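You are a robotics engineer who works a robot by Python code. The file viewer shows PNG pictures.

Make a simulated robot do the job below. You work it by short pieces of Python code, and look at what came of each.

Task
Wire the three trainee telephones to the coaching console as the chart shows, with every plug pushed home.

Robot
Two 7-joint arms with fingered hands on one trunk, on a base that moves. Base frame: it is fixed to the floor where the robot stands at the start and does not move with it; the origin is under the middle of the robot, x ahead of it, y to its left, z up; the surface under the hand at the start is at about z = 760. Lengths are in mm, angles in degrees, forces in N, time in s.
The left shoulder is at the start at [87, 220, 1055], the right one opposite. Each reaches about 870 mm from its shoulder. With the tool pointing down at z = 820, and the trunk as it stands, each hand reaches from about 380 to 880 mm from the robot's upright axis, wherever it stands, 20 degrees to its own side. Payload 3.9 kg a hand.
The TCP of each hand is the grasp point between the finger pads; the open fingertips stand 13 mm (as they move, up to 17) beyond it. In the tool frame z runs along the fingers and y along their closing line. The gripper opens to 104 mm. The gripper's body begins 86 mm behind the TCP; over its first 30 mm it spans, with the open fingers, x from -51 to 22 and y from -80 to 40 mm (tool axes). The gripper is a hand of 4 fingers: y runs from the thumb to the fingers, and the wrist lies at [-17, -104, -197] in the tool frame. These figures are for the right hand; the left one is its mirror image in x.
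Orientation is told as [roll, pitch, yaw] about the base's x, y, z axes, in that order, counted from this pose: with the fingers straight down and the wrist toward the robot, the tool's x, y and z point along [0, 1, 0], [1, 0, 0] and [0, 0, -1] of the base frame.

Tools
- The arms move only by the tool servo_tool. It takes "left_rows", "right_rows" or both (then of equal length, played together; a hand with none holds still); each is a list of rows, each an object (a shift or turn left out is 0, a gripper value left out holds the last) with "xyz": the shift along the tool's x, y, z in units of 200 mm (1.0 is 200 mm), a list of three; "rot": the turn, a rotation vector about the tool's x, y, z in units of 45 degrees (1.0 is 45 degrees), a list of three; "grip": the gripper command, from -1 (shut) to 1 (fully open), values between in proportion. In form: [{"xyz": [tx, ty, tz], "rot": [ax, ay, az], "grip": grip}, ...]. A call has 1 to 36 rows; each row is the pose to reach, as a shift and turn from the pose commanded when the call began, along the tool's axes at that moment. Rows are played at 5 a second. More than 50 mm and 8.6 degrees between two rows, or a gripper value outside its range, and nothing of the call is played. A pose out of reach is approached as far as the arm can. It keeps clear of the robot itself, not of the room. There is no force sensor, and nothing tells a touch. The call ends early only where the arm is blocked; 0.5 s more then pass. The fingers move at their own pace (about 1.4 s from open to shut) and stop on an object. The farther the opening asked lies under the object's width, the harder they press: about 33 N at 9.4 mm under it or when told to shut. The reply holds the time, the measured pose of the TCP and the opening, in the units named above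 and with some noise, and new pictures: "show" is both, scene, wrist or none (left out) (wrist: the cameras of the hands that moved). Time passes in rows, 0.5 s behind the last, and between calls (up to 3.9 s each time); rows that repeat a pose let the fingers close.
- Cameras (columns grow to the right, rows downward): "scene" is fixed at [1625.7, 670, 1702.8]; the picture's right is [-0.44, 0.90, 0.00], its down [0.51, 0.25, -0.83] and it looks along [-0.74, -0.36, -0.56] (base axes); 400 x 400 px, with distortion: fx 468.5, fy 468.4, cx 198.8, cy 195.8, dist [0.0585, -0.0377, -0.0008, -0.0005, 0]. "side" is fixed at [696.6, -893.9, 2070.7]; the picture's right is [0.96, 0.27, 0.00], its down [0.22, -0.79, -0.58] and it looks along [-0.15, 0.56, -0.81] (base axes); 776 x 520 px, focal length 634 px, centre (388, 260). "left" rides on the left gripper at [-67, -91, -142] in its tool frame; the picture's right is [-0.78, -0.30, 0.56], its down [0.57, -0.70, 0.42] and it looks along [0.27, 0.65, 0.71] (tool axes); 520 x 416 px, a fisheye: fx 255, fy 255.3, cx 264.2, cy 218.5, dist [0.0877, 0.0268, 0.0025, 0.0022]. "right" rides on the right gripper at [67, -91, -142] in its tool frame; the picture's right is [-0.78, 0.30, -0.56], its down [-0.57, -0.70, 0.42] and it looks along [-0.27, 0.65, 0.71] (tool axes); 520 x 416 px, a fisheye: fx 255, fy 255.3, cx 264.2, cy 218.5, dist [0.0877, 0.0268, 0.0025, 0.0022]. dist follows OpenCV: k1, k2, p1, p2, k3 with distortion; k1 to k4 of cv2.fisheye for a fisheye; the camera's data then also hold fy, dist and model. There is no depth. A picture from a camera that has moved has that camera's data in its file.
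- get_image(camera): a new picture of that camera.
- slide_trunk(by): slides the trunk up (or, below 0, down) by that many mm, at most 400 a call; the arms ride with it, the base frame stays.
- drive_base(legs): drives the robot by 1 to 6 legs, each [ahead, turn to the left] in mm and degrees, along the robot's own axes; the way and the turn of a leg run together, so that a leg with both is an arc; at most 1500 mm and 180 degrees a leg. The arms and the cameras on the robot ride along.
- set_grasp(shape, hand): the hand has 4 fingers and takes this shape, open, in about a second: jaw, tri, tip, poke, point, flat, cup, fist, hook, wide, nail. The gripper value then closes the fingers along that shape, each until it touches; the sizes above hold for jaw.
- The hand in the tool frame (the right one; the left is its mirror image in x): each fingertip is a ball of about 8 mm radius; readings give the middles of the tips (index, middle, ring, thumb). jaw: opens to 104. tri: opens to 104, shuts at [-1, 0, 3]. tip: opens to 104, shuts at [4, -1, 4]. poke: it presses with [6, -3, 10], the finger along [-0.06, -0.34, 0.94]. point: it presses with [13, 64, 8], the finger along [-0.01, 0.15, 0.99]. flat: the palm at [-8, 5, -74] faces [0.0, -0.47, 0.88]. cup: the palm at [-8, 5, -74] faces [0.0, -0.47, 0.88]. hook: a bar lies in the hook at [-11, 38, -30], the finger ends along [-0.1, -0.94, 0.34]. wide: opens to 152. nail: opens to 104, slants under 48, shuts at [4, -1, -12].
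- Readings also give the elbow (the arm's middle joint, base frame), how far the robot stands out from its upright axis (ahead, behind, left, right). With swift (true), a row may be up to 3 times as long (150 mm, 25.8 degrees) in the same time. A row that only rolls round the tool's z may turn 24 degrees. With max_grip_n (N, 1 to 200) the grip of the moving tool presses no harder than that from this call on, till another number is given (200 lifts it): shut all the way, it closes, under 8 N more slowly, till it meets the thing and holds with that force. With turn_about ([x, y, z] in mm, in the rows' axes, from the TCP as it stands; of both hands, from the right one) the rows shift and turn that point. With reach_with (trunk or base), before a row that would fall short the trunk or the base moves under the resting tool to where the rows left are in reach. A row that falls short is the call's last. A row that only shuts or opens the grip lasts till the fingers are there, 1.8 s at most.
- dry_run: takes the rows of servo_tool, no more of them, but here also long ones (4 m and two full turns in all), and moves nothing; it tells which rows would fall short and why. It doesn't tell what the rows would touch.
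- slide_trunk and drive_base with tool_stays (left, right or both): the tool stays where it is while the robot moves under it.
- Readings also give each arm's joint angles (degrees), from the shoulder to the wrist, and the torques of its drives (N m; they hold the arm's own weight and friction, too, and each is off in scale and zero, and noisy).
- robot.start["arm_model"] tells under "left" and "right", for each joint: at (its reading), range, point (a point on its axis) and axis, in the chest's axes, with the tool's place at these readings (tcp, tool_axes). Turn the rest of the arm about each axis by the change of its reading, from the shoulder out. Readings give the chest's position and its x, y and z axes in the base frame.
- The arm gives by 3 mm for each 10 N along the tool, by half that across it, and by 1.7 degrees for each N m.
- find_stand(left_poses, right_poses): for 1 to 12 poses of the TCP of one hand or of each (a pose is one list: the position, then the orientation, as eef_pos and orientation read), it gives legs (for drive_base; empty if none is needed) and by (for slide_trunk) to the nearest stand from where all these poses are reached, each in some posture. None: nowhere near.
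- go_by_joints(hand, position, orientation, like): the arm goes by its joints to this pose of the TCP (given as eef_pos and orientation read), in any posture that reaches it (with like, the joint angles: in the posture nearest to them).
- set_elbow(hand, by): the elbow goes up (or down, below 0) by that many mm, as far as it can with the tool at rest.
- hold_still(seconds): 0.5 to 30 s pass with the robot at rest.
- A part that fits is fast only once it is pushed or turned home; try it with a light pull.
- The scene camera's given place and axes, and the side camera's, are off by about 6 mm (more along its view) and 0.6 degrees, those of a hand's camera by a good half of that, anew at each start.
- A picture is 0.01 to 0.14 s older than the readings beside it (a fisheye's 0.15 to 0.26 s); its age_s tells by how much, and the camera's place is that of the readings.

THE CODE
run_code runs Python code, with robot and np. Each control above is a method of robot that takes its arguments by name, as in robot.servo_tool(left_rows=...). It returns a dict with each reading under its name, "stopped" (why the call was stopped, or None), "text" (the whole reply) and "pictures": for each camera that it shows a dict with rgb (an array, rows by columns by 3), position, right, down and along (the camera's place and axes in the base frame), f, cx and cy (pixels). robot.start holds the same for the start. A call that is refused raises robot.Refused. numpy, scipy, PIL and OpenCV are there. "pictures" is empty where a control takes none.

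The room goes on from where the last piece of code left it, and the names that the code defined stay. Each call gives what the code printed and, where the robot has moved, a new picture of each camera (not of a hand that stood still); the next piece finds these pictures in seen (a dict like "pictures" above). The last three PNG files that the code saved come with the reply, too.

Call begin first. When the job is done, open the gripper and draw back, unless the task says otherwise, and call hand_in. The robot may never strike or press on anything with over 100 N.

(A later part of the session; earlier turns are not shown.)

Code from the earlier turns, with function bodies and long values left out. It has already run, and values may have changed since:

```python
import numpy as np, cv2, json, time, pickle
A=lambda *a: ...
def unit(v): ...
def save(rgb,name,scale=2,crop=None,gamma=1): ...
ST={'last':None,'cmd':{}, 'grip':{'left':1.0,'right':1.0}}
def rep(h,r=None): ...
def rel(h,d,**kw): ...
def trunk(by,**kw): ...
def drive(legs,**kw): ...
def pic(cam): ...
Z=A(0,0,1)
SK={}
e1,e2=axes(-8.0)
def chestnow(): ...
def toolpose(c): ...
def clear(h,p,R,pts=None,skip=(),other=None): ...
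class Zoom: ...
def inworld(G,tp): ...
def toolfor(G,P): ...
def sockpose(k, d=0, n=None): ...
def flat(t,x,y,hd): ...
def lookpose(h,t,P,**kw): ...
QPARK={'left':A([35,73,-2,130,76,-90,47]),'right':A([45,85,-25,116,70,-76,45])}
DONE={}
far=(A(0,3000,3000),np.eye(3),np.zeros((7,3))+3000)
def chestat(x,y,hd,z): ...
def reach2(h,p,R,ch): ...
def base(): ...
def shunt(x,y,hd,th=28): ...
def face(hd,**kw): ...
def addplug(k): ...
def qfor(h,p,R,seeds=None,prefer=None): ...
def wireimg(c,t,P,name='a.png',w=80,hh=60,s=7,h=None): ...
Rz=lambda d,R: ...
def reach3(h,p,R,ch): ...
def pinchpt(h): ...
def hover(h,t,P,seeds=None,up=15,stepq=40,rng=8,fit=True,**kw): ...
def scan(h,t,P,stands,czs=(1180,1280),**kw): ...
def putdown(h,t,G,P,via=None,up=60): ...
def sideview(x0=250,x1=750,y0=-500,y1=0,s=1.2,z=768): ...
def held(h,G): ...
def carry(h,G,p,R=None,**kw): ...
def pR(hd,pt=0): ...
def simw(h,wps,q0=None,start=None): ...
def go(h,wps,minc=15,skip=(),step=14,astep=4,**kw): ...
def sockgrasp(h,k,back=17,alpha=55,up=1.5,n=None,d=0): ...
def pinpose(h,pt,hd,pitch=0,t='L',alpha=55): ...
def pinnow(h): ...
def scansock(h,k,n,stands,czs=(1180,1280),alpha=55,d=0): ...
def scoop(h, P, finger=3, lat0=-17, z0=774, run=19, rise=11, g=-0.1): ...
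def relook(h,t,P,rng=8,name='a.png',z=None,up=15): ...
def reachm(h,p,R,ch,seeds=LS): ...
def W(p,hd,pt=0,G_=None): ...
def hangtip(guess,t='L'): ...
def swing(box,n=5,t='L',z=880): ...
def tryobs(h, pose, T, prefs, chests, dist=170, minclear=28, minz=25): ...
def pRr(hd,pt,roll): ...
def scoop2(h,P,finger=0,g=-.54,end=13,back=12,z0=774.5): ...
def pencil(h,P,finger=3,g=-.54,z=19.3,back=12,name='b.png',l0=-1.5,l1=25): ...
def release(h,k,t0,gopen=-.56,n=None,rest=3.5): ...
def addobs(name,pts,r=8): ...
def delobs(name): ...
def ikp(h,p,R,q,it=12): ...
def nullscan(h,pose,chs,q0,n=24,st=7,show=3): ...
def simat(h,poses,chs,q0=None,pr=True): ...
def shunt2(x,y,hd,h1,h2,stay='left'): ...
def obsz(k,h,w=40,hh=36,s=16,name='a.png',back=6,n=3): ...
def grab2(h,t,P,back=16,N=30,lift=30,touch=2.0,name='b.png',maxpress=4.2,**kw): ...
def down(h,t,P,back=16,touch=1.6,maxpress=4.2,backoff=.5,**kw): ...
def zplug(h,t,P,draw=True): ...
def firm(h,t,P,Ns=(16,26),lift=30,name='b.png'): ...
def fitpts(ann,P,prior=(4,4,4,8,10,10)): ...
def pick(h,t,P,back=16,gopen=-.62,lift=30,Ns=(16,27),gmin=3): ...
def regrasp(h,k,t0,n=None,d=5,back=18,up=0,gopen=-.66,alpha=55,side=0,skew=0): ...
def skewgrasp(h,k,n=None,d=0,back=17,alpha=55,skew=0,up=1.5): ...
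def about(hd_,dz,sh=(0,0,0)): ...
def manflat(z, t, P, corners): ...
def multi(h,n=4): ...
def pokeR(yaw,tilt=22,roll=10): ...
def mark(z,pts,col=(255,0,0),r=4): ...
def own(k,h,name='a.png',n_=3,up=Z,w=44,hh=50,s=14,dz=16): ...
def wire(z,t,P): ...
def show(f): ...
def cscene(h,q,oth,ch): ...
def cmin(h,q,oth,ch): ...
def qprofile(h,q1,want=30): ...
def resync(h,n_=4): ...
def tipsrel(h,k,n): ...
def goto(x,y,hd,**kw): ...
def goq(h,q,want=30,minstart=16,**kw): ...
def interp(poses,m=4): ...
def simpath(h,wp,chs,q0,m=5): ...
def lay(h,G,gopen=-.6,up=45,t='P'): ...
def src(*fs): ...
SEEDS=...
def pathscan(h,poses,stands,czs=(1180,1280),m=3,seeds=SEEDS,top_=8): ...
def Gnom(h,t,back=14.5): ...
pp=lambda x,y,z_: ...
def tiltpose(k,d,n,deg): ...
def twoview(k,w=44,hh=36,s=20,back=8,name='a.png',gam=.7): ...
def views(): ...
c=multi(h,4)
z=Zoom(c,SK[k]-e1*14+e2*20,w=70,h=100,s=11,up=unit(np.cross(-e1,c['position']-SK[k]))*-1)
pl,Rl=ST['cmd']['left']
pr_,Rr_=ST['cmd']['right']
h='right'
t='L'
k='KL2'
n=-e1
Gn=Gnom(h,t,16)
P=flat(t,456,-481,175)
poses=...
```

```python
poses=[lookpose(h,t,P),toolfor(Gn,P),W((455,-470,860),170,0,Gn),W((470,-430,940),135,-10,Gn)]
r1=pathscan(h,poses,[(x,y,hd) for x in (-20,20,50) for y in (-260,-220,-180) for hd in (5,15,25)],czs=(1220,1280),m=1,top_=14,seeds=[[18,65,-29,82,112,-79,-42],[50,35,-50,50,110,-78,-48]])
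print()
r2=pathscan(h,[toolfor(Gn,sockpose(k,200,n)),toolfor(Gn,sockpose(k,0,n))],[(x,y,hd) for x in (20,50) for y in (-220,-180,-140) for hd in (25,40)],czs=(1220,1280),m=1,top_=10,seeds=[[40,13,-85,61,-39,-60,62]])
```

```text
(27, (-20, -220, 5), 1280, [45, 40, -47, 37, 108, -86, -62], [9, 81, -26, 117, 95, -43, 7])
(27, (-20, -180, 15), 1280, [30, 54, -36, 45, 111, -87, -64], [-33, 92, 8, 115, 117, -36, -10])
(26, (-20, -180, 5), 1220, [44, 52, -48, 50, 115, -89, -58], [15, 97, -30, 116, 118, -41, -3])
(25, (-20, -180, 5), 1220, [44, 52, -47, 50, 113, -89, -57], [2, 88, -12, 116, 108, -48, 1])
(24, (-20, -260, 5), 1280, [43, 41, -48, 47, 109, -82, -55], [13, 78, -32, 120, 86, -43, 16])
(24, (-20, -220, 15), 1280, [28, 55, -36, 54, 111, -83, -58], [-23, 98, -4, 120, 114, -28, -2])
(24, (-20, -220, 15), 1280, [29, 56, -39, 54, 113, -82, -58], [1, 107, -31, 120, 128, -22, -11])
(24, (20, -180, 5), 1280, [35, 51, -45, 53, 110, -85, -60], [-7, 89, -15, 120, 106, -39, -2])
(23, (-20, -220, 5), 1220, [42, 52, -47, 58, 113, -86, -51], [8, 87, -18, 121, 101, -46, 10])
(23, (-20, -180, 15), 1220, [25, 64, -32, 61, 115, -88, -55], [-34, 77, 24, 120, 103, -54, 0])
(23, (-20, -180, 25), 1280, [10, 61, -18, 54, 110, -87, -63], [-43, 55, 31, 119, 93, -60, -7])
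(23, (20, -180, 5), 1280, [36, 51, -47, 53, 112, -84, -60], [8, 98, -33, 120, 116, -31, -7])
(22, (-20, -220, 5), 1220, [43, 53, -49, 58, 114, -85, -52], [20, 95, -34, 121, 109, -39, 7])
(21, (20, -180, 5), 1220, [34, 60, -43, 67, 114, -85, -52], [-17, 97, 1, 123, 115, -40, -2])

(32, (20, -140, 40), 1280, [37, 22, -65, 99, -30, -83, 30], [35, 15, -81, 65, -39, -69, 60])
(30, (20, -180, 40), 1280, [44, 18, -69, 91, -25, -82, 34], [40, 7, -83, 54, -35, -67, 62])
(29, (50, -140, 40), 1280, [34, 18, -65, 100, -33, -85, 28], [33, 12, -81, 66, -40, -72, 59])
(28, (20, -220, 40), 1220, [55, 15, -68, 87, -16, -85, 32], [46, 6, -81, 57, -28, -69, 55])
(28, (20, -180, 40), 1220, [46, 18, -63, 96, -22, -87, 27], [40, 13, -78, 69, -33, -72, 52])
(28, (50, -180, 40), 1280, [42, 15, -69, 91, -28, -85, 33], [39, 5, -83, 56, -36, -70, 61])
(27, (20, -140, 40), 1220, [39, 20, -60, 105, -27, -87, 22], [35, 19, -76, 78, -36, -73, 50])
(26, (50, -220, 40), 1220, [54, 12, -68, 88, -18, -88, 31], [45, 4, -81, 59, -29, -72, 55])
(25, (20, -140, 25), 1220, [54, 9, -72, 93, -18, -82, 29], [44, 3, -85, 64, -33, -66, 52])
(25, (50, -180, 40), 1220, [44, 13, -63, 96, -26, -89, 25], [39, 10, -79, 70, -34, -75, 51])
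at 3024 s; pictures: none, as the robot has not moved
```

```python
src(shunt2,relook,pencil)
face(8); print(base())
pk,Rk=lookpose(h,t,P)
q=qfor(h,pk+Z*60,Rk,seeds=[[35,51,-45,53,110,-85,-60]])
goq(h,q)
go(h,[(pk+Z*15,Rk)],grip=-.58)
c=multi(h,3); z=Zoom(c,P[0]-P[1][:,0]*12+P[1][:,1]*18,w=110,h=100,s=9)
save(np.hstack([z.im,wire(z,t,P)]),'a.png',scale=1,gamma=.75)
```

```text
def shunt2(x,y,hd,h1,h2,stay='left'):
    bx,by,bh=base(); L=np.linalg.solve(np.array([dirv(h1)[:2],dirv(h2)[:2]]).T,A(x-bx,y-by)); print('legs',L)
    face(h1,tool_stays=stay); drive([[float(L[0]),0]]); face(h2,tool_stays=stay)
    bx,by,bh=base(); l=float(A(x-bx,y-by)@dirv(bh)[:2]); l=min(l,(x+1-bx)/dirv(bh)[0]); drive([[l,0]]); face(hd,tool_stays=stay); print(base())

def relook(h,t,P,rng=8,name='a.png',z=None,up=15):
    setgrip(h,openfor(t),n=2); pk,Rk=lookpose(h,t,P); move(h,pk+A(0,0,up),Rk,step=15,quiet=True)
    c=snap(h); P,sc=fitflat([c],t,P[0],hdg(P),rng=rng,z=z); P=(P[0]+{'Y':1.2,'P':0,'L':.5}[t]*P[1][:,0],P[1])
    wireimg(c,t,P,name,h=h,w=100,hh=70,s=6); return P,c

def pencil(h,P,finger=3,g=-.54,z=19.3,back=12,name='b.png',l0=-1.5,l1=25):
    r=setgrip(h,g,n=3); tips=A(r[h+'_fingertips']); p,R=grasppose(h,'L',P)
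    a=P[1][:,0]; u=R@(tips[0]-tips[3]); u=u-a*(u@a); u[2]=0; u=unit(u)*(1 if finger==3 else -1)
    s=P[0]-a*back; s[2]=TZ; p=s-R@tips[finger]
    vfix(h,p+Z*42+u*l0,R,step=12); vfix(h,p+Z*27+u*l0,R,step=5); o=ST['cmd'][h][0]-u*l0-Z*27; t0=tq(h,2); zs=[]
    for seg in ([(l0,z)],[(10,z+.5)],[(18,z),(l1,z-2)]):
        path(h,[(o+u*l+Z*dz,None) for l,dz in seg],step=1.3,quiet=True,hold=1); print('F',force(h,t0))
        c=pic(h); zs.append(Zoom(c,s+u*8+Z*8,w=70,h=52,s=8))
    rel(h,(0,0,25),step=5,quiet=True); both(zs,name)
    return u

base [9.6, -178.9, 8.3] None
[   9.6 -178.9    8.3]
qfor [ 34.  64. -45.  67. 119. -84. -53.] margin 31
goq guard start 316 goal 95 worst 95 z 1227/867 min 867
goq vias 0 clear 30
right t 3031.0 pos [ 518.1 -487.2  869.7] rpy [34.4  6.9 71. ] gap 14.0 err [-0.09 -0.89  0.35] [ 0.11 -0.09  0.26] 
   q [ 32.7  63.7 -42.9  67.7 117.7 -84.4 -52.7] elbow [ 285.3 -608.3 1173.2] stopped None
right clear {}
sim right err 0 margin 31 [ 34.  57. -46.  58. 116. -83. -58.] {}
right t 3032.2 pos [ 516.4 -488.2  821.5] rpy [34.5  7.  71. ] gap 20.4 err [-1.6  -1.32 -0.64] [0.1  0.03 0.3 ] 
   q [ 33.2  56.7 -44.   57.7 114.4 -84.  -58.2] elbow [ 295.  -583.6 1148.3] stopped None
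at 3033 s; pictures: scene, right, left, side, a.png
```

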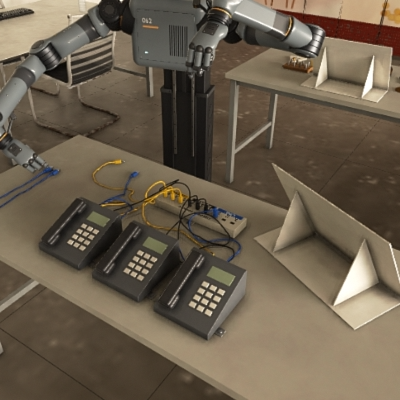

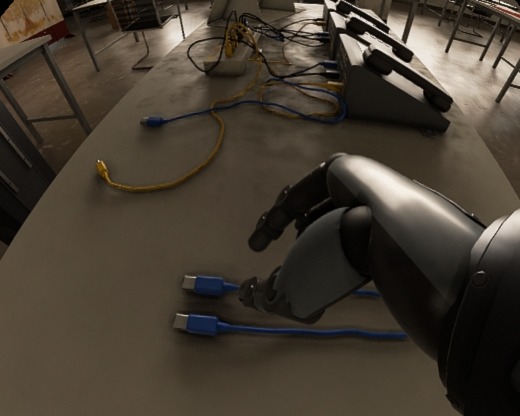

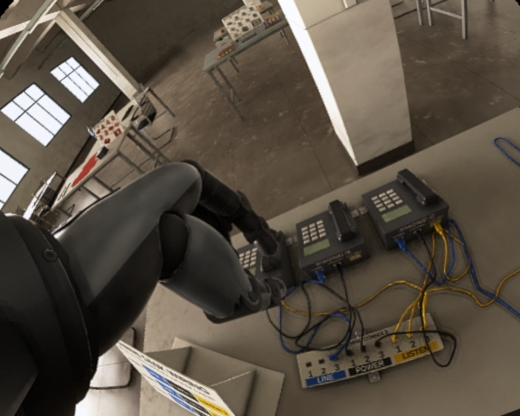

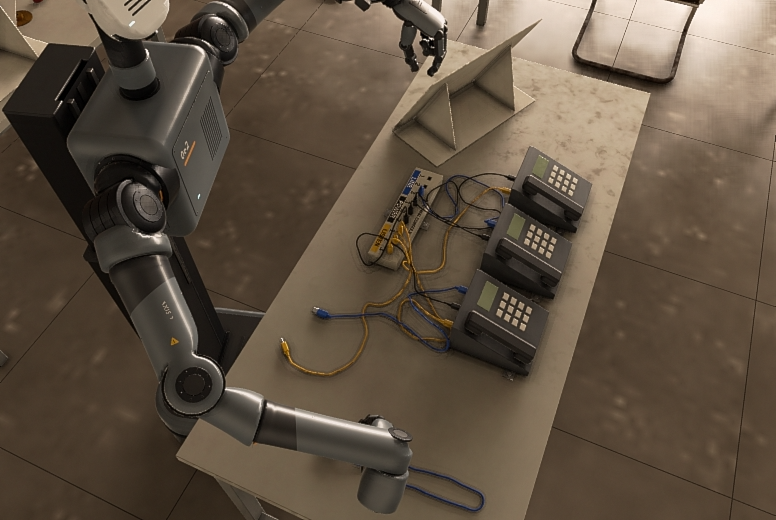

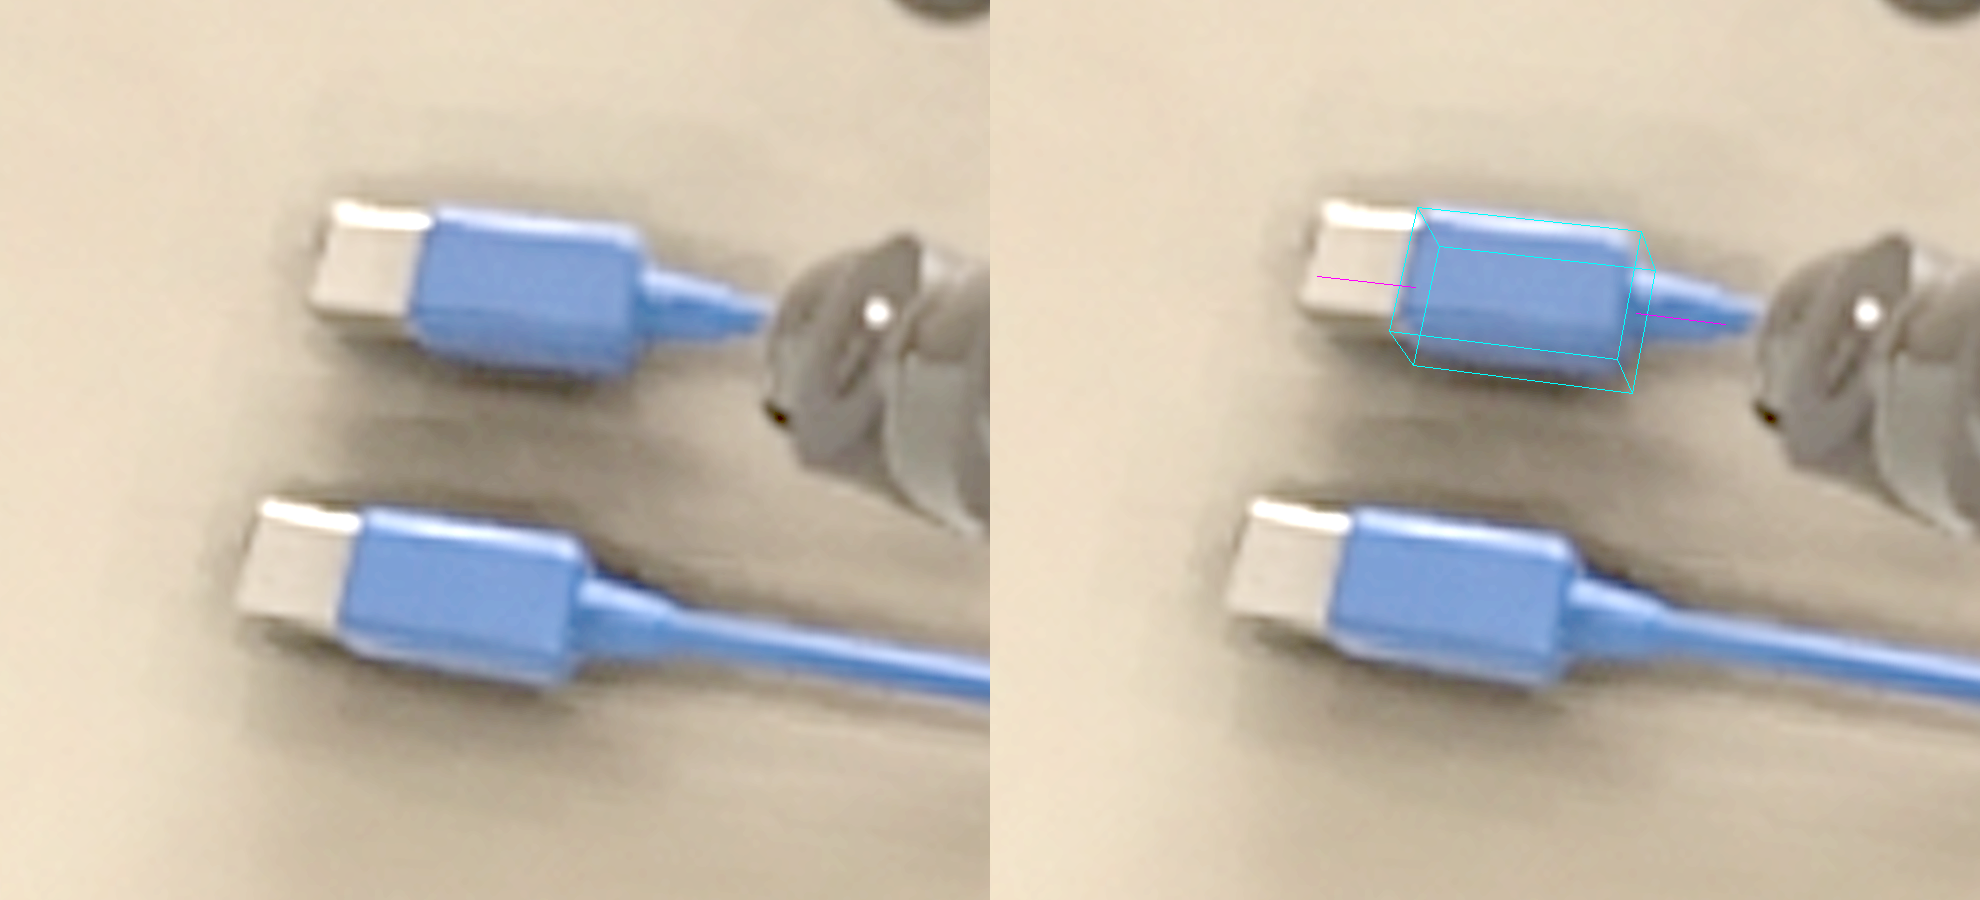

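```python
P=manflat(z,t,P,[(408,325),(624,348),(642,228),(432,206)])
G=pick(h,t,P,back=16,gopen=-.58,Ns=(16,24),gmin=6)
```

```text
manflat [ 455.97 -480.49  175.55] [-0.8 -0.2  0.5  0.1  1.   0.  -0.7  0. ]
vfix d [-39.25   6.46 -29.17] [-0.18  0.07  0.43]
vfix d [ -1.31   0.12 -16.74] [-0.23  0.05  0.37]
mean corr [-0.18 -1.49  1.43]
pressed 1.8 F [-0.66  0.09  2.74]
soft gap 9.1 [-1.55 -1.18  4.56]
gaps [8.3, 8.3, 8.5, 9.3] [[8.6, 10.6, 4.1], [0.9, -14.8, 3.3]]
at 3054 s; pictures: scene, right, side, a.png, b.png
```

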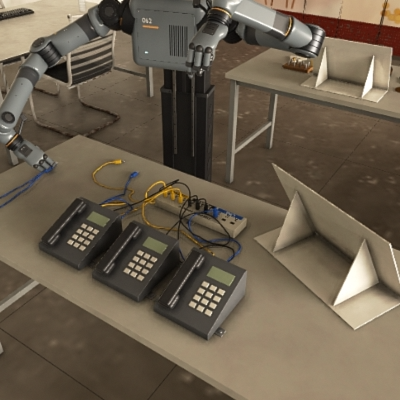

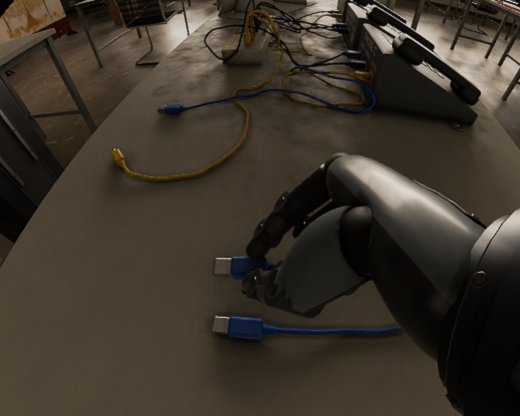

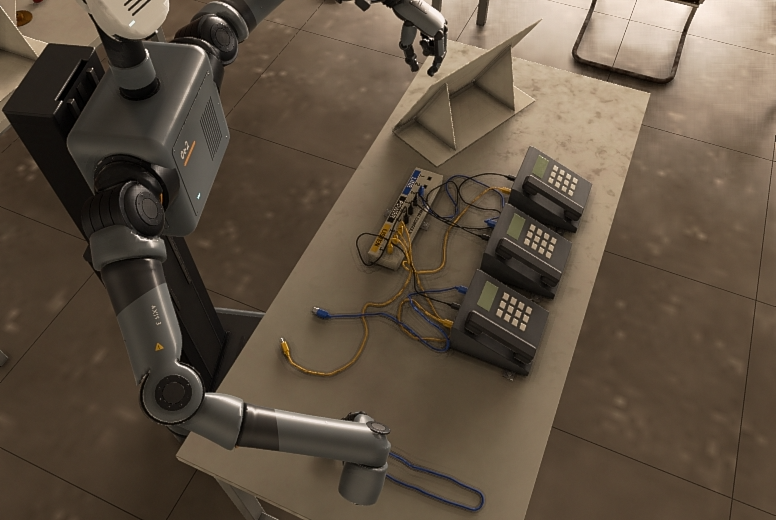

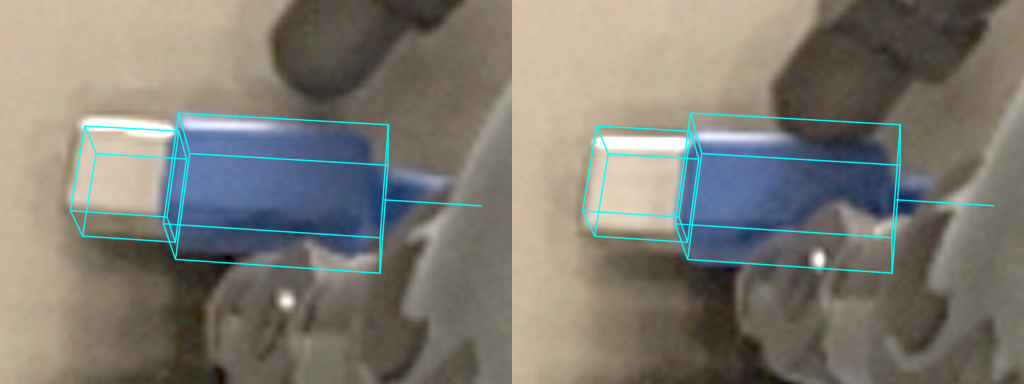

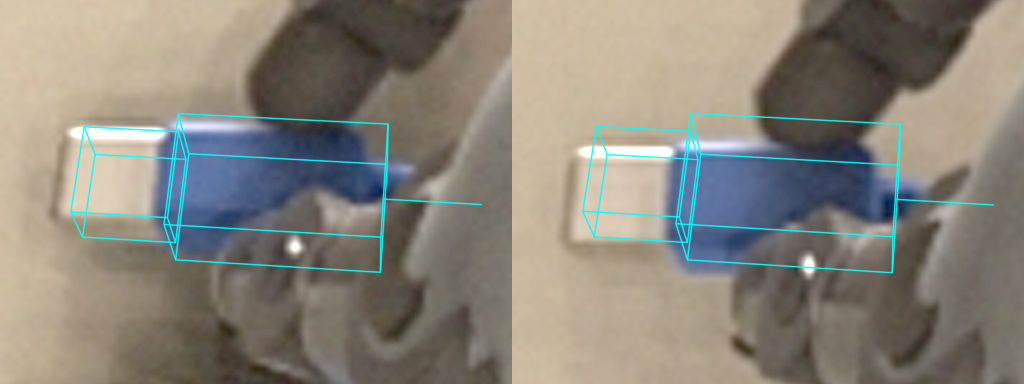

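```python
def ownlook(name='c.png',w=60,hh=46,s=13):
    c=multi(h,3); Pn=inworld(G,toolpose(c)); zw=Zoom(c,Pn[0]-Pn[1][:,0]*10,w=w,h=hh,s=s)
    save(np.hstack([zw.im,wire(zw,t,Pn)]),name,scale=1,gamma=.65); print('gap',ST['last'][h+'_finger_gap']); return c,Pn,zw
go(h,[W((460,-470,860),170,0),W((480,-430,950),135,0)],step=14)
bx,by,bh=base()
wps=[W((510,-350,1020),108,0),W((520,-220,1060),100,-15),W((500,-80,1080),110,-40)]
for hd_ in (bh,20,30): simat(h,wps,(bx,by,hd_,1280))
c,Pn,zw=ownlook()
```

```text
sim right err 0 margin 35 [  2.  91. -22. 109. 126. -45. -12.] {}
right t 3057.7 pos [ 494.3 -445.3  954.6] rpy [34.8  7.6 30.7] gap 9.5 err [-0.02  0.57  0.94] [ 0.21  0.28 -0.04] 
   q [ 10.4  95.  -32.6 108.8 132.3 -42.3 -15.3] elbow [ 192.5 -670.9 1294.5] stopped None
(np.float64(9.6), np.float64(-178.9), np.float64(8.3), 1280) [(0, 10, 551), (0, 3, 440), (0, 16, 314)] [ 94.  47. -90. 128.  53. -87. 108.]
(np.float64(9.6), np.float64(-178.9), 20, 1280) [(0, 5, 551), (186, 2, 440), (356, 2, 314)] [ -1. 145.  14. 140. 110.  -2. 107.]
(np.float64(9.6), np.float64(-178.9), 30, 1280) [(0, 4, 551), (169, 2, 440), (0, 2, 314)] [-49. 145.  50. 140.  65. -71. 120.]
gap 9.5
at 3058 s; pictures: scene, right, side, c.png
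```

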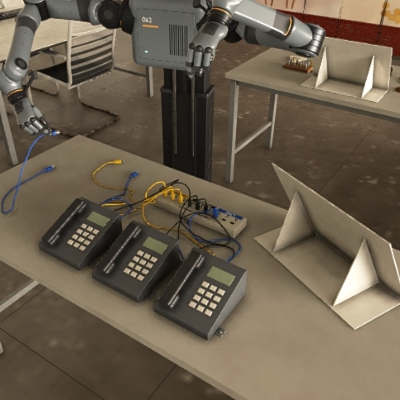

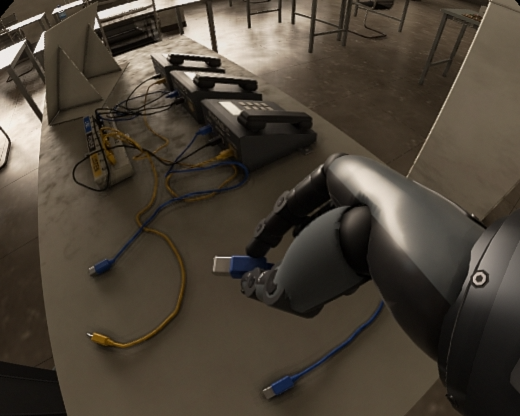

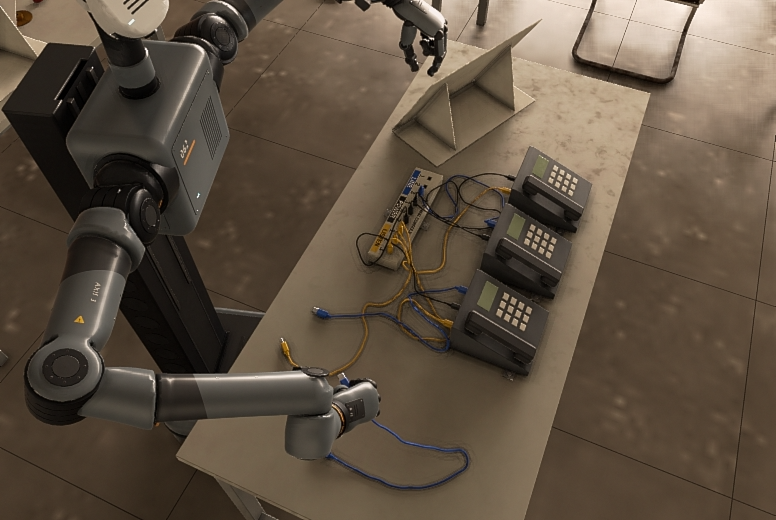

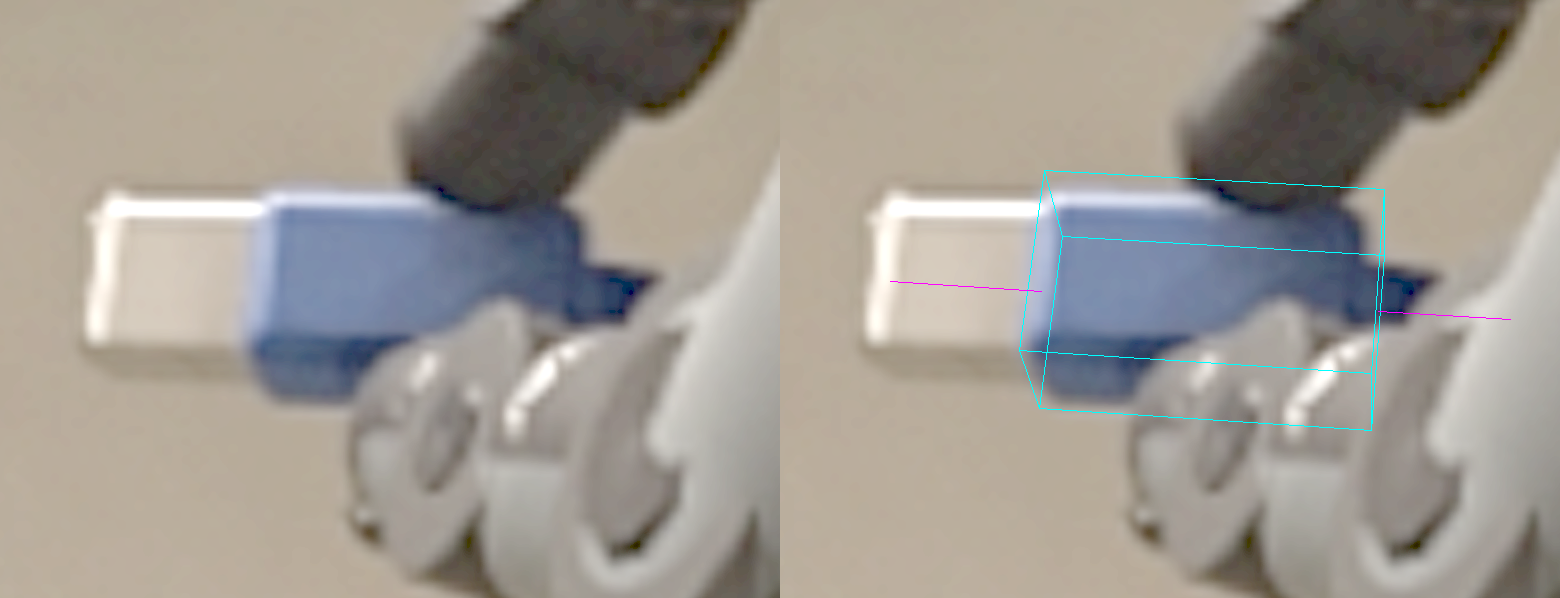

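```python
r=robot.set_elbow(hand='right',by=-170); ST['last']=r; print(r['text'][:200]); rep(h)
bx,by,bh=base()
wps=[W((530,-350,1020),108,0),W((540,-220,1060),100,-15),W((500,-80,1080),110,-40),toolfor(G,(A(470,60,1060),sockpose(k,0,n)[1]))]
for hd_ in (bh,20,30): simat(h,wps,(bx,by,hd_,1280))
```

```text
t: 3059.9
left_eef_pos: [484.3, 124.9, 1257.5]
left_orientation: [-7.0, -2.6, 1.5]
left_finger_gap: 20.6
left_shape: tip
left_fingertips: [[-7.8, 16.1, 3.7], [10.4, -2.0, -45.4], [29.0, -7.0, -53.9], 
right t 3059.9 pos [ 494.  -445.5  954.5] rpy [34.3  7.4 30.4] gap 8.8 err [-0.32  0.37  0.84] [-0.11 -0.15 -0.27] 
   q [ -9.2  58.1   6.4 110.9  93.8 -71.3  -0.2] elbow [ 135.7 -641.7 1126.2] stopped None
(np.float64(9.6), np.float64(-178.9), np.float64(8.3), 1280) [(0, 15, 540), (0, 7, 429), (0, 16, 314), (0, 29, 217)] [  94.   21. -105.  115.    6.  -81.   64.]
(np.float64(9.6), np.float64(-178.9), 20, 1280) [(0, 10, 540), (15, 2, 429), (0, 6, 314), (0, 21, 217)] [  87.   34. -104.  123.    3.  -88.   63.]
(np.float64(9.6), np.float64(-178.9), 30, 1280) [(0, 7, 540), (65, 2, 429), (31, 2, 314), (0, 14, 217)] [ 72.  45. -96. 129.  -5. -95.  55.]
at 3060 s; pictures: scene, side
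```

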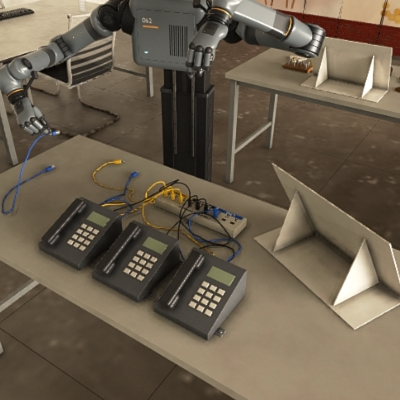

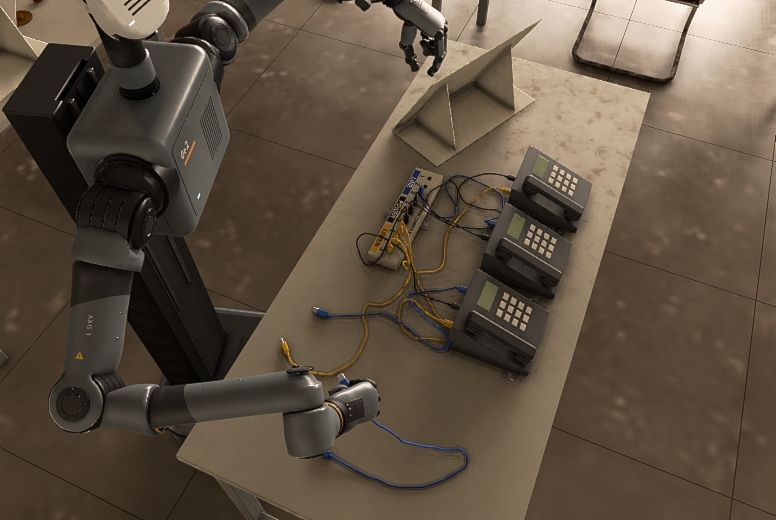

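```python
wps=[W((530,-350,1000),112,-5),W((540,-220,1040),108,-25),W((510,-80,1060),125,-55),toolfor(G,(A(470,60,1040),sockpose(k,0,n)[1]))]
for cz in (1280,1360):
  for hd_ in (bh,0): simat(h,interp([ST['cmd'][h]]+wps,2),(bx,by,hd_,cz))
```

```text
(np.float64(9.6), np.float64(-178.9), np.float64(8.3), 1280) [(0, 34, 612), (0, 24, 574), (0, 16, 537), (0, 10, 478), (0, 9, 423), (0, 12, 362), (0, 19, 294), (0, 23, 253), (0, 31, 217)] [  87.   20. -104.  112.    1.  -81.   61.]
(np.float64(9.6), np.float64(-178.9), 0, 1280) [(0, 38, 612), (0, 28, 574), (0, 21, 537), (0, 15, 478), (0, 16, 423), (0, 19, 362), (0, 26, 294), (0, 29, 253), (0, 34, 217)] [  90.   11. -103.  106.    2.  -76.   60.]
(np.float64(9.6), np.float64(-178.9), np.float64(8.3), 1360) [(0, 42, 612), (0, 31, 574), (0, 23, 537), (0, 17, 478), (0, 17, 423), (0, 20, 362), (0, 17, 294), (0, 25, 253), (0, 38, 217)] [ 56.  16. -93. 100. -22. -74.  44.]
(np.float64(9.6), np.float64(-178.9), 0, 1360) [(0, 47, 612), (0, 36, 574), (0, 28, 537), (0, 22, 478), (0, 23, 423), (0, 26, 362), (0, 24, 294), (0, 30, 253), (0, 30, 217)] [ 65.   8. -99.  94. -17. -71.  49.]
at 3060 s; pictures: none, as the robot has not moved
```

```python
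trunk(80,tool_stays='right')
go(h,wps[:2],step=14)
c,Pn,zw=ownlook()
c=pic('side'); save(c['rgb'],'a.png',scale=3,crop=(260,160,560,520),gamma=.7)
```

```text
trunk [7.1, -184.0, 1353.4] None
sim right err 0 margin 17 [ 17.  45. -38. 126.  19. -79.  67.] {}
right t 3066.0 pos [ 543.9 -238.  1053.2] rpy [10.3  0.6  2. ] gap 8.6 err [-0.56 -0.73  0.86] [ 0.01 -0.22  0.08] 
   q [ 14.3  39.  -34.4 126.2  15.8 -81.9  61.6] elbow [ 226.5 -544.6 1133. ] stopped None
gap 8.7
at 3067 s; pictures: scene, right, left, side, c.png, a.png
```

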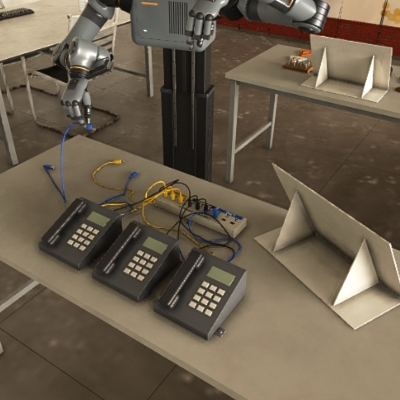

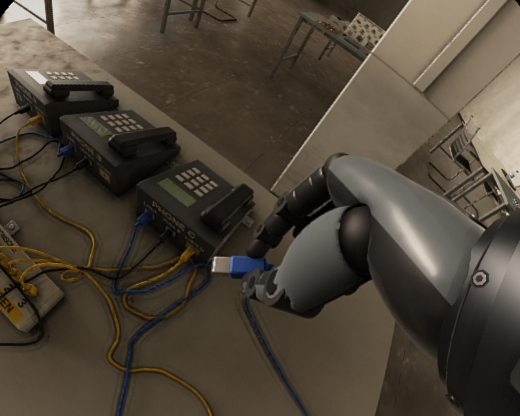

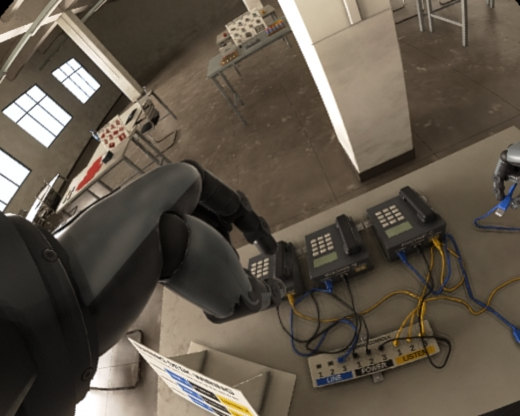

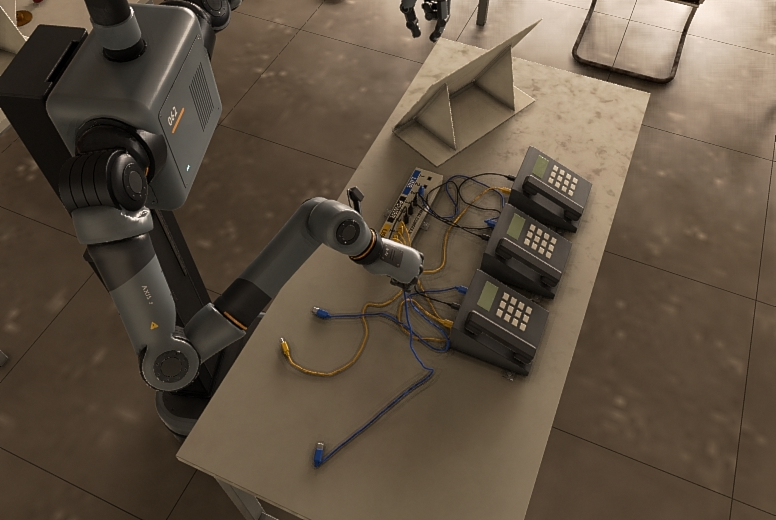

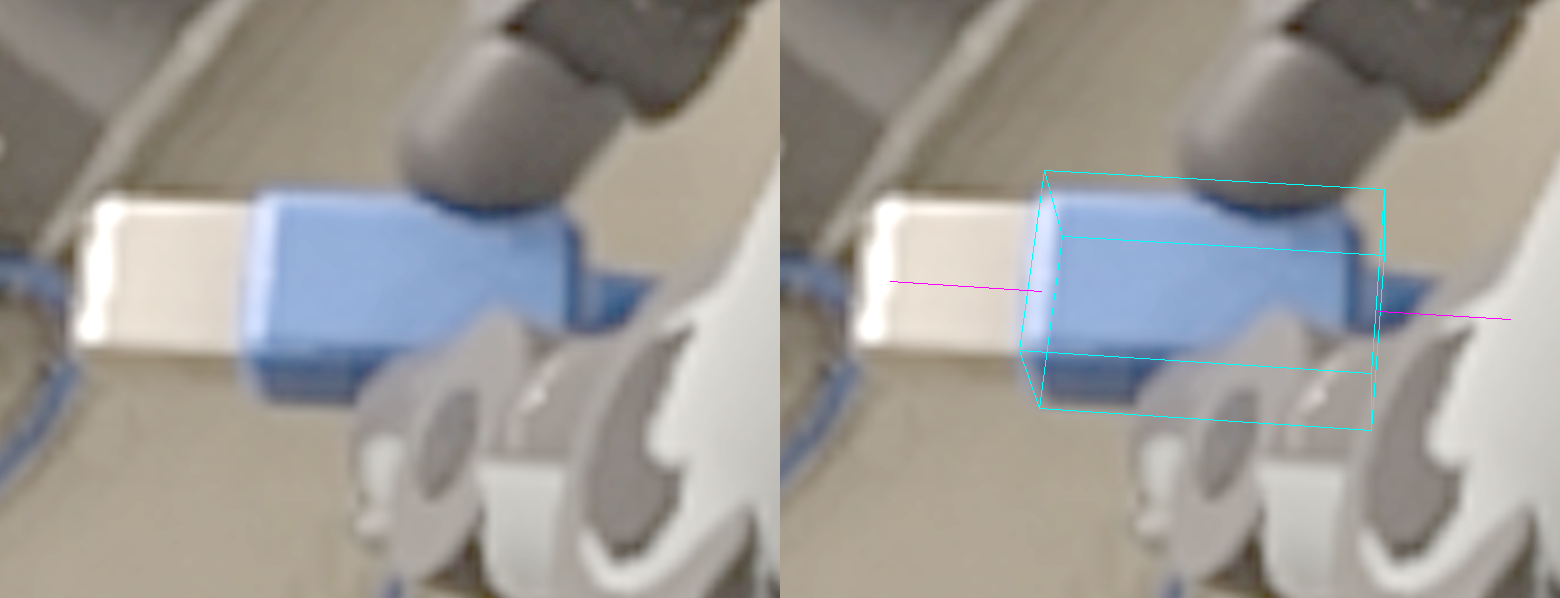

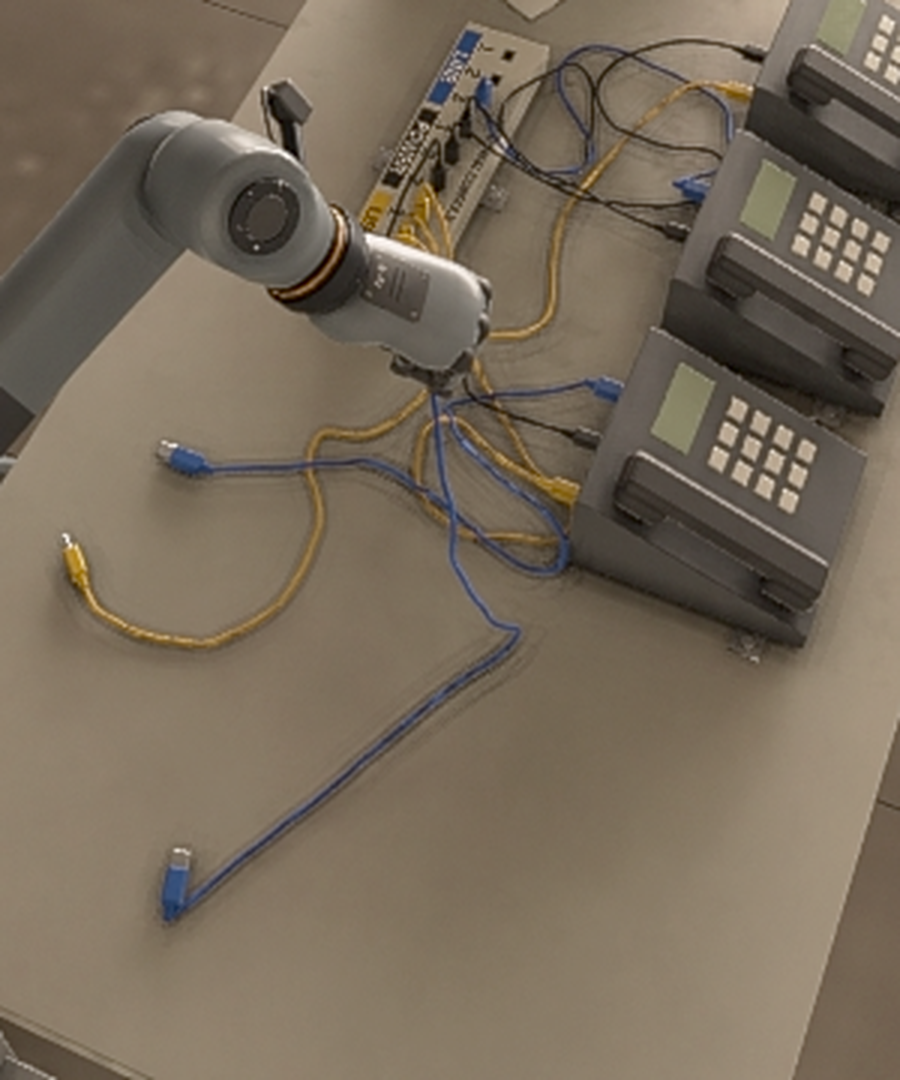

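```python
go(h,wps[2:],step=14)
keep=ST['last']; r=dict(keep); r['right_joint angles']=[33,20,-88,75,-50,-50,60]; r['left_joint angles']=[72,19,-97,66,52,-81,58]; ST['last']=r
try:
    o=tryobs('right',toolfor(G,sockpose(k,15,n)),SK[k]+Z*15,[(.5,-.5,.68)],[(20,-120,25,1280),(15,-40,15,1280),(15,30,10,1280),(15,100,8,1280)])
finally: ST['last']=keep
c=pic('side'); save(c['rgb'],'a.png',scale=3,crop=(260,160,560,520),gamma=.7)
```

```text
sim right err 0 margin 15 [ 53.  15. -91.  99. -23. -74.  41.] {}
right t 3072.5 pos [ 463.7   59.  1063.3] rpy [-53.3 -14.2  74.5] gap 8.7 err [-2.52 -0.43  1.95] [0.1  0.3  0.29] 
   q [ 56.6  15.3 -92.9  99.7 -20.9 -74.6  43.9] elbow [ 363.4 -367.2 1199.7] stopped None
chest (20, -120, 25, 1280) worker err 0 margin 26 [ 39.   3. -86.  58. -39. -63.  57.]
obs left cost 0.0 q [  71.   16. -103.   51.   48.  -85.   64.] cam [575. 142. 927.] d 170 dir [ 0.51 -0.51  0.69] pix [427. 330.] {'chart': (48, 'hand5'), 'plugKL3': (44, 'hand18'), 'archB': (38, 'hand18'), 'plugKP3': (44, 'hand18'), 'plugKP2': (44, 'hand18'), 'plugKP1': (44, 'hand18'), 'other': (40, 'hand7/hand11')}
chest (15, -40, 15, 1280) worker err 0 margin 31 [ 34.   8. -86.  68. -47. -58.  53.]
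obs left cost 0.0 q [  69.   24. -100.   61.   52.  -82.   59.] cam [575. 142. 927.] d 170 dir [ 0.51 -0.51  0.69] pix [427. 343.] {'console': (41, 'hand0'), 'plugKL3': (41, 'hand8'), 'plugAY': (44, 'hand3'), 'archB': (37, 'hand18'), 'plugKP3': (43, 'hand18'), 'plugKP2': (43, 'hand18'), 'plugKP1': (43, 'hand18'), 'plugAP': (44, 'hand3')}
chest (15, 30, 10, 1280) worker err 0 margin 39 [ 29.  16. -85.  78. -52. -54.  51.]
obs left cost 0.0 q [  70.   22. -100.   63.   52.  -84.   57.] cam [577. 135. 933.] d 178 dir [ 0.5  -0.52  0.69] pix [455. 345.] {'chart': (48, 'fore'), 'phoneA': (39, 'hand14'), 'phoneB': (39, 'hand14'), 'plugKL3': (46, 'hand8'), 'plugAY': (33, 'hand2'), 'archB': (46, 'hand18'), 'plugKP3': (49, 'hand18'), 'plugKP2': (49, 'hand18'), 'plugKP1': (49, 'hand18'), 'plugAP': (33, 'hand2')}
chest (15, 100, 8, 1280) worker err 0 margin 49 [ 26.  26. -83.  88. -56. -51.  52.]
obs left cost 0.1 q [ 50.   9. -64.  54.  17. -97.  47.] cam [574. 139. 927.] d 171 dir [ 0.5  -0.52  0.69] pix [437. 345.] {'chart': (48, 'fore'), 'console': (40, 'hand5'), 'phoneA': (49, 'hand14'), 'phoneB': (49, 'hand14'), 'plugKL3': (39, 'hand8'), 'plugAY': (39, 'hand2'), 'archB': (39, 'hand18'), 'plugKP3': (44, 'hand18'), 'plugKP2': (44, 'hand18'), 'plugKP1': (44, 'hand18'), 'plugAP': (39, 'hand2')}
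at 3074 s; pictures: scene, right, side, a.png
```

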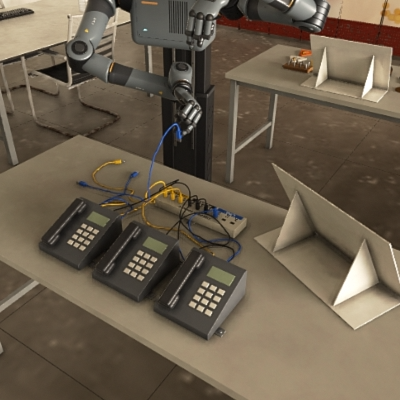

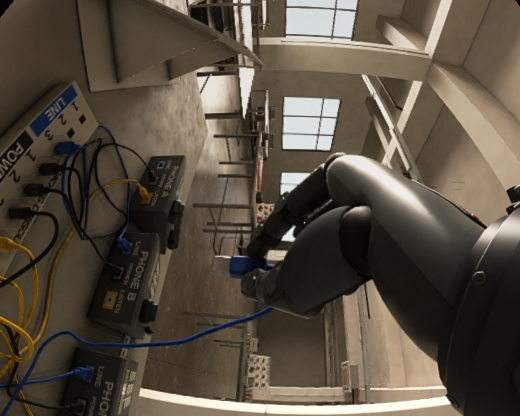

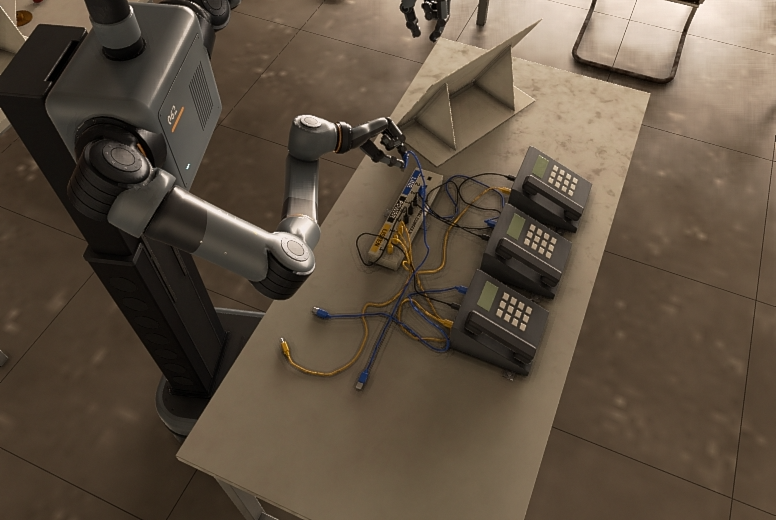

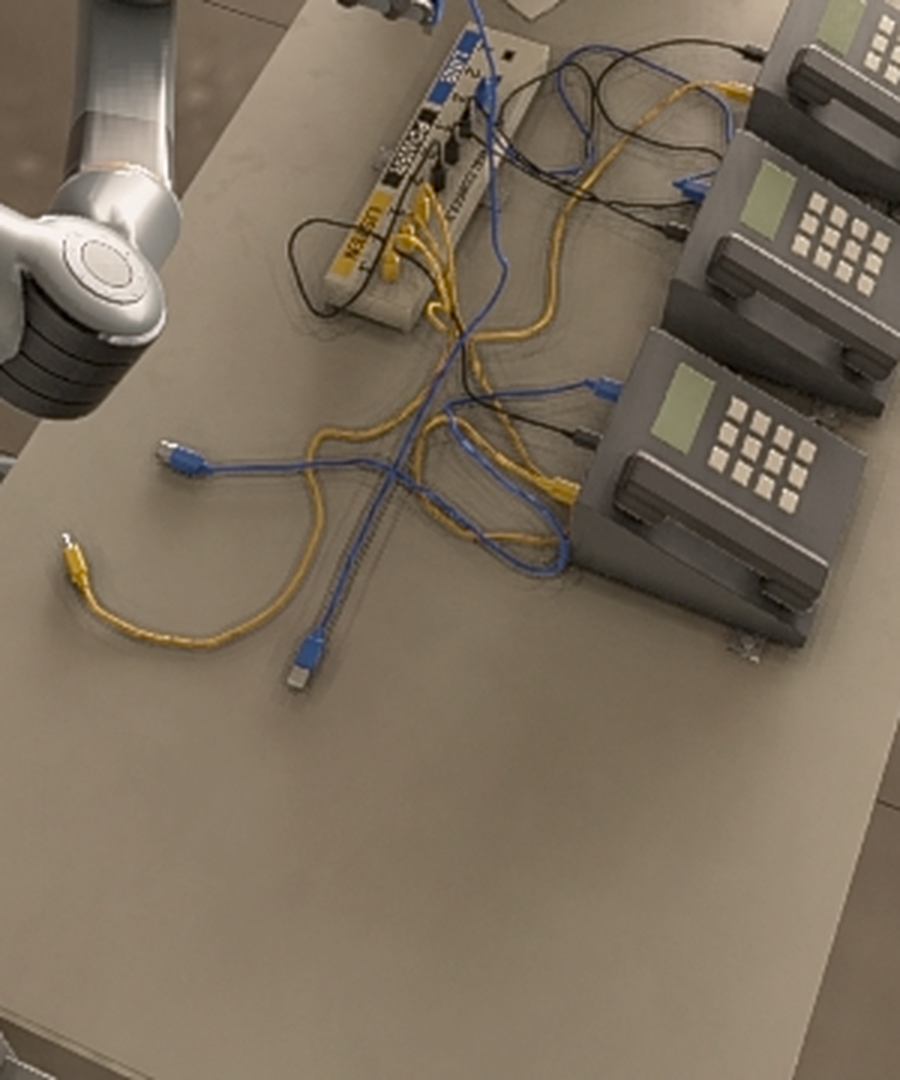

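```python
bx,by,bh=base()
keep=ST['last']; r=dict(keep); r['right_joint angles']=[39,3,-86,58,-39,-63,57]; r['left_joint angles']=[71,16,-103,51,48,-85,64]; ST['last']=r
try:
    o=tryobs('right',toolfor(G,sockpose(k,5,n)),SK[k]+Z*15,[(.5,-.5,.68)],[(bx,by,30,1280),(bx+30,by+25,30,1280),(bx+30,by+25,36,1260)])
finally: ST['last']=keep
```

```text
chest (np.float64(9.6), np.float64(-178.9), 30, 1280) worker err 0 margin 18 [ 48.  -5. -93.  42. -28. -60.  66.]
obs left cost 0.0 q [  71.    5. -110.   32.   46.  -80.   65.] cam [575. 139. 930.] d 173 dir [ 0.5  -0.52  0.7 ] pix [455. 345.] {'chart': (48, 'hand5'), 'plugKL3': (47, 'hand18'), 'archB': (42, 'hand18'), 'plugKP3': (47, 'hand18'), 'plugKP2': (47, 'hand18'), 'plugKP1': (47, 'hand18'), 'other': (43, 'hand6/hand11')}
chest (np.float64(39.6), np.float64(-153.9), 30, 1280) worker err 0 margin 23 [ 41.  -0. -88.  53. -35. -66.  61.]
obs left cost 0.0 q [  71.   14. -104.   50.   46.  -82.   65.] cam [575. 141. 927.] d 170 dir [ 0.51 -0.51  0.69] pix [428. 337.] {'chart': (48, 'hand5'), 'plugKL3': (44, 'hand18'), 'archB': (38, 'hand18'), 'plugKP3': (44, 'hand18'), 'plugKP2': (44, 'hand18'), 'plugKP1': (44, 'hand18'), 'other': (41, 'hand6/hand11')}
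chest (np.float64(39.6), np.float64(-153.9), 36, 1260) worker err 0 margin 31 [ 37.   8. -81.  64. -38. -70.  55.]
obs left cost 0.1 q [ 63.   5. -80.  41.  26. -80.  53.] cam [571. 140. 933.] d 173 dir [ 0.48 -0.51  0.71] pix [395. 345.] {'console': (37, 'hand0'), 'plugKL3': (40, 'hand8'), 'archB': (43, 'hand18'), 'plugKP3': (49, 'hand18'), 'plugKP2': (49, 'hand18'), 'plugKP1': (49, 'hand18'), 'other': (38, 'hand7/hand11')}
at 3074 s; pictures: none, as the robot has not moved
```

```python
Rs=sockpose(k,0,n)[1]
w1=toolfor(G,(A(478,140,975),Rs)); go(h,[w1],step=12)
for chs in [(bx,by,35,1353),(bx,by,62,1353),(40,-118,62,1353),(40,-118,27,1353)]: simat(h,[w1],chs)
face(60,tool_stays='right'); drive([[66,0]],tool_stays='right'); face(27,tool_stays='right'); trunk(1280-chestnow()[0][2],tool_stays='right'); print(base()); rep(h)
c,Pn,zw=ownlook()
```

```text
sim right err 0 margin 20 [ 54.  -3. -94.  69. -24. -65.  49.] {}
right t 3076.0 pos [472.6 139.4 997.9] rpy [-53.6 -14.5  74.4] gap 7.9 err [-1.62 -0.03  1.55] [ 0.31 -0.06  0.11] 
   q [ 56.3  -2.8 -96.4  70.3 -22.3 -65.6  51.5] elbow [ 327.3 -281.7 1184. ] stopped None
(np.float64(9.6), np.float64(-178.9), 35, 1353) [(0, 36, 145)] [ 38.  26. -80.  94. -32. -78.  46.]
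(np.float64(9.6), np.float64(-178.9), 62, 1353) [(0, 27, 145)] [ 14.  51. -63. 113. -36. -88.  52.]
(40, -118, 62, 1353) [(0, 23, 145)] [ -1.  50. -58. 121. -48. -87.  48.]
(40, -118, 27, 1353) [(0, 37, 145)] [ 33.  25. -83. 100. -38. -78.  43.]
base [8.6, -186.0, 62.0] None
base [39.5, -126.2, 62.0] None
base [38.4, -126.8, 27.1] None
trunk [38.7, -125.4, 1283.4] None
[  38.4 -126.8   27.1]
right t 3094.1 pos [460.3 153.7 997.7] rpy [-54.  -14.4  76.1] gap 9.4 err [0. 0. 0.] [0. 0. 0.] 
   q [ 50.   26.  -89.  109.4 -23.8 -88.2  44.1] elbow [ 442.7 -247.2 1117.6] stopped None
gap 9.4
at 3095 s; pictures: scene, right, left, side, c.png
```

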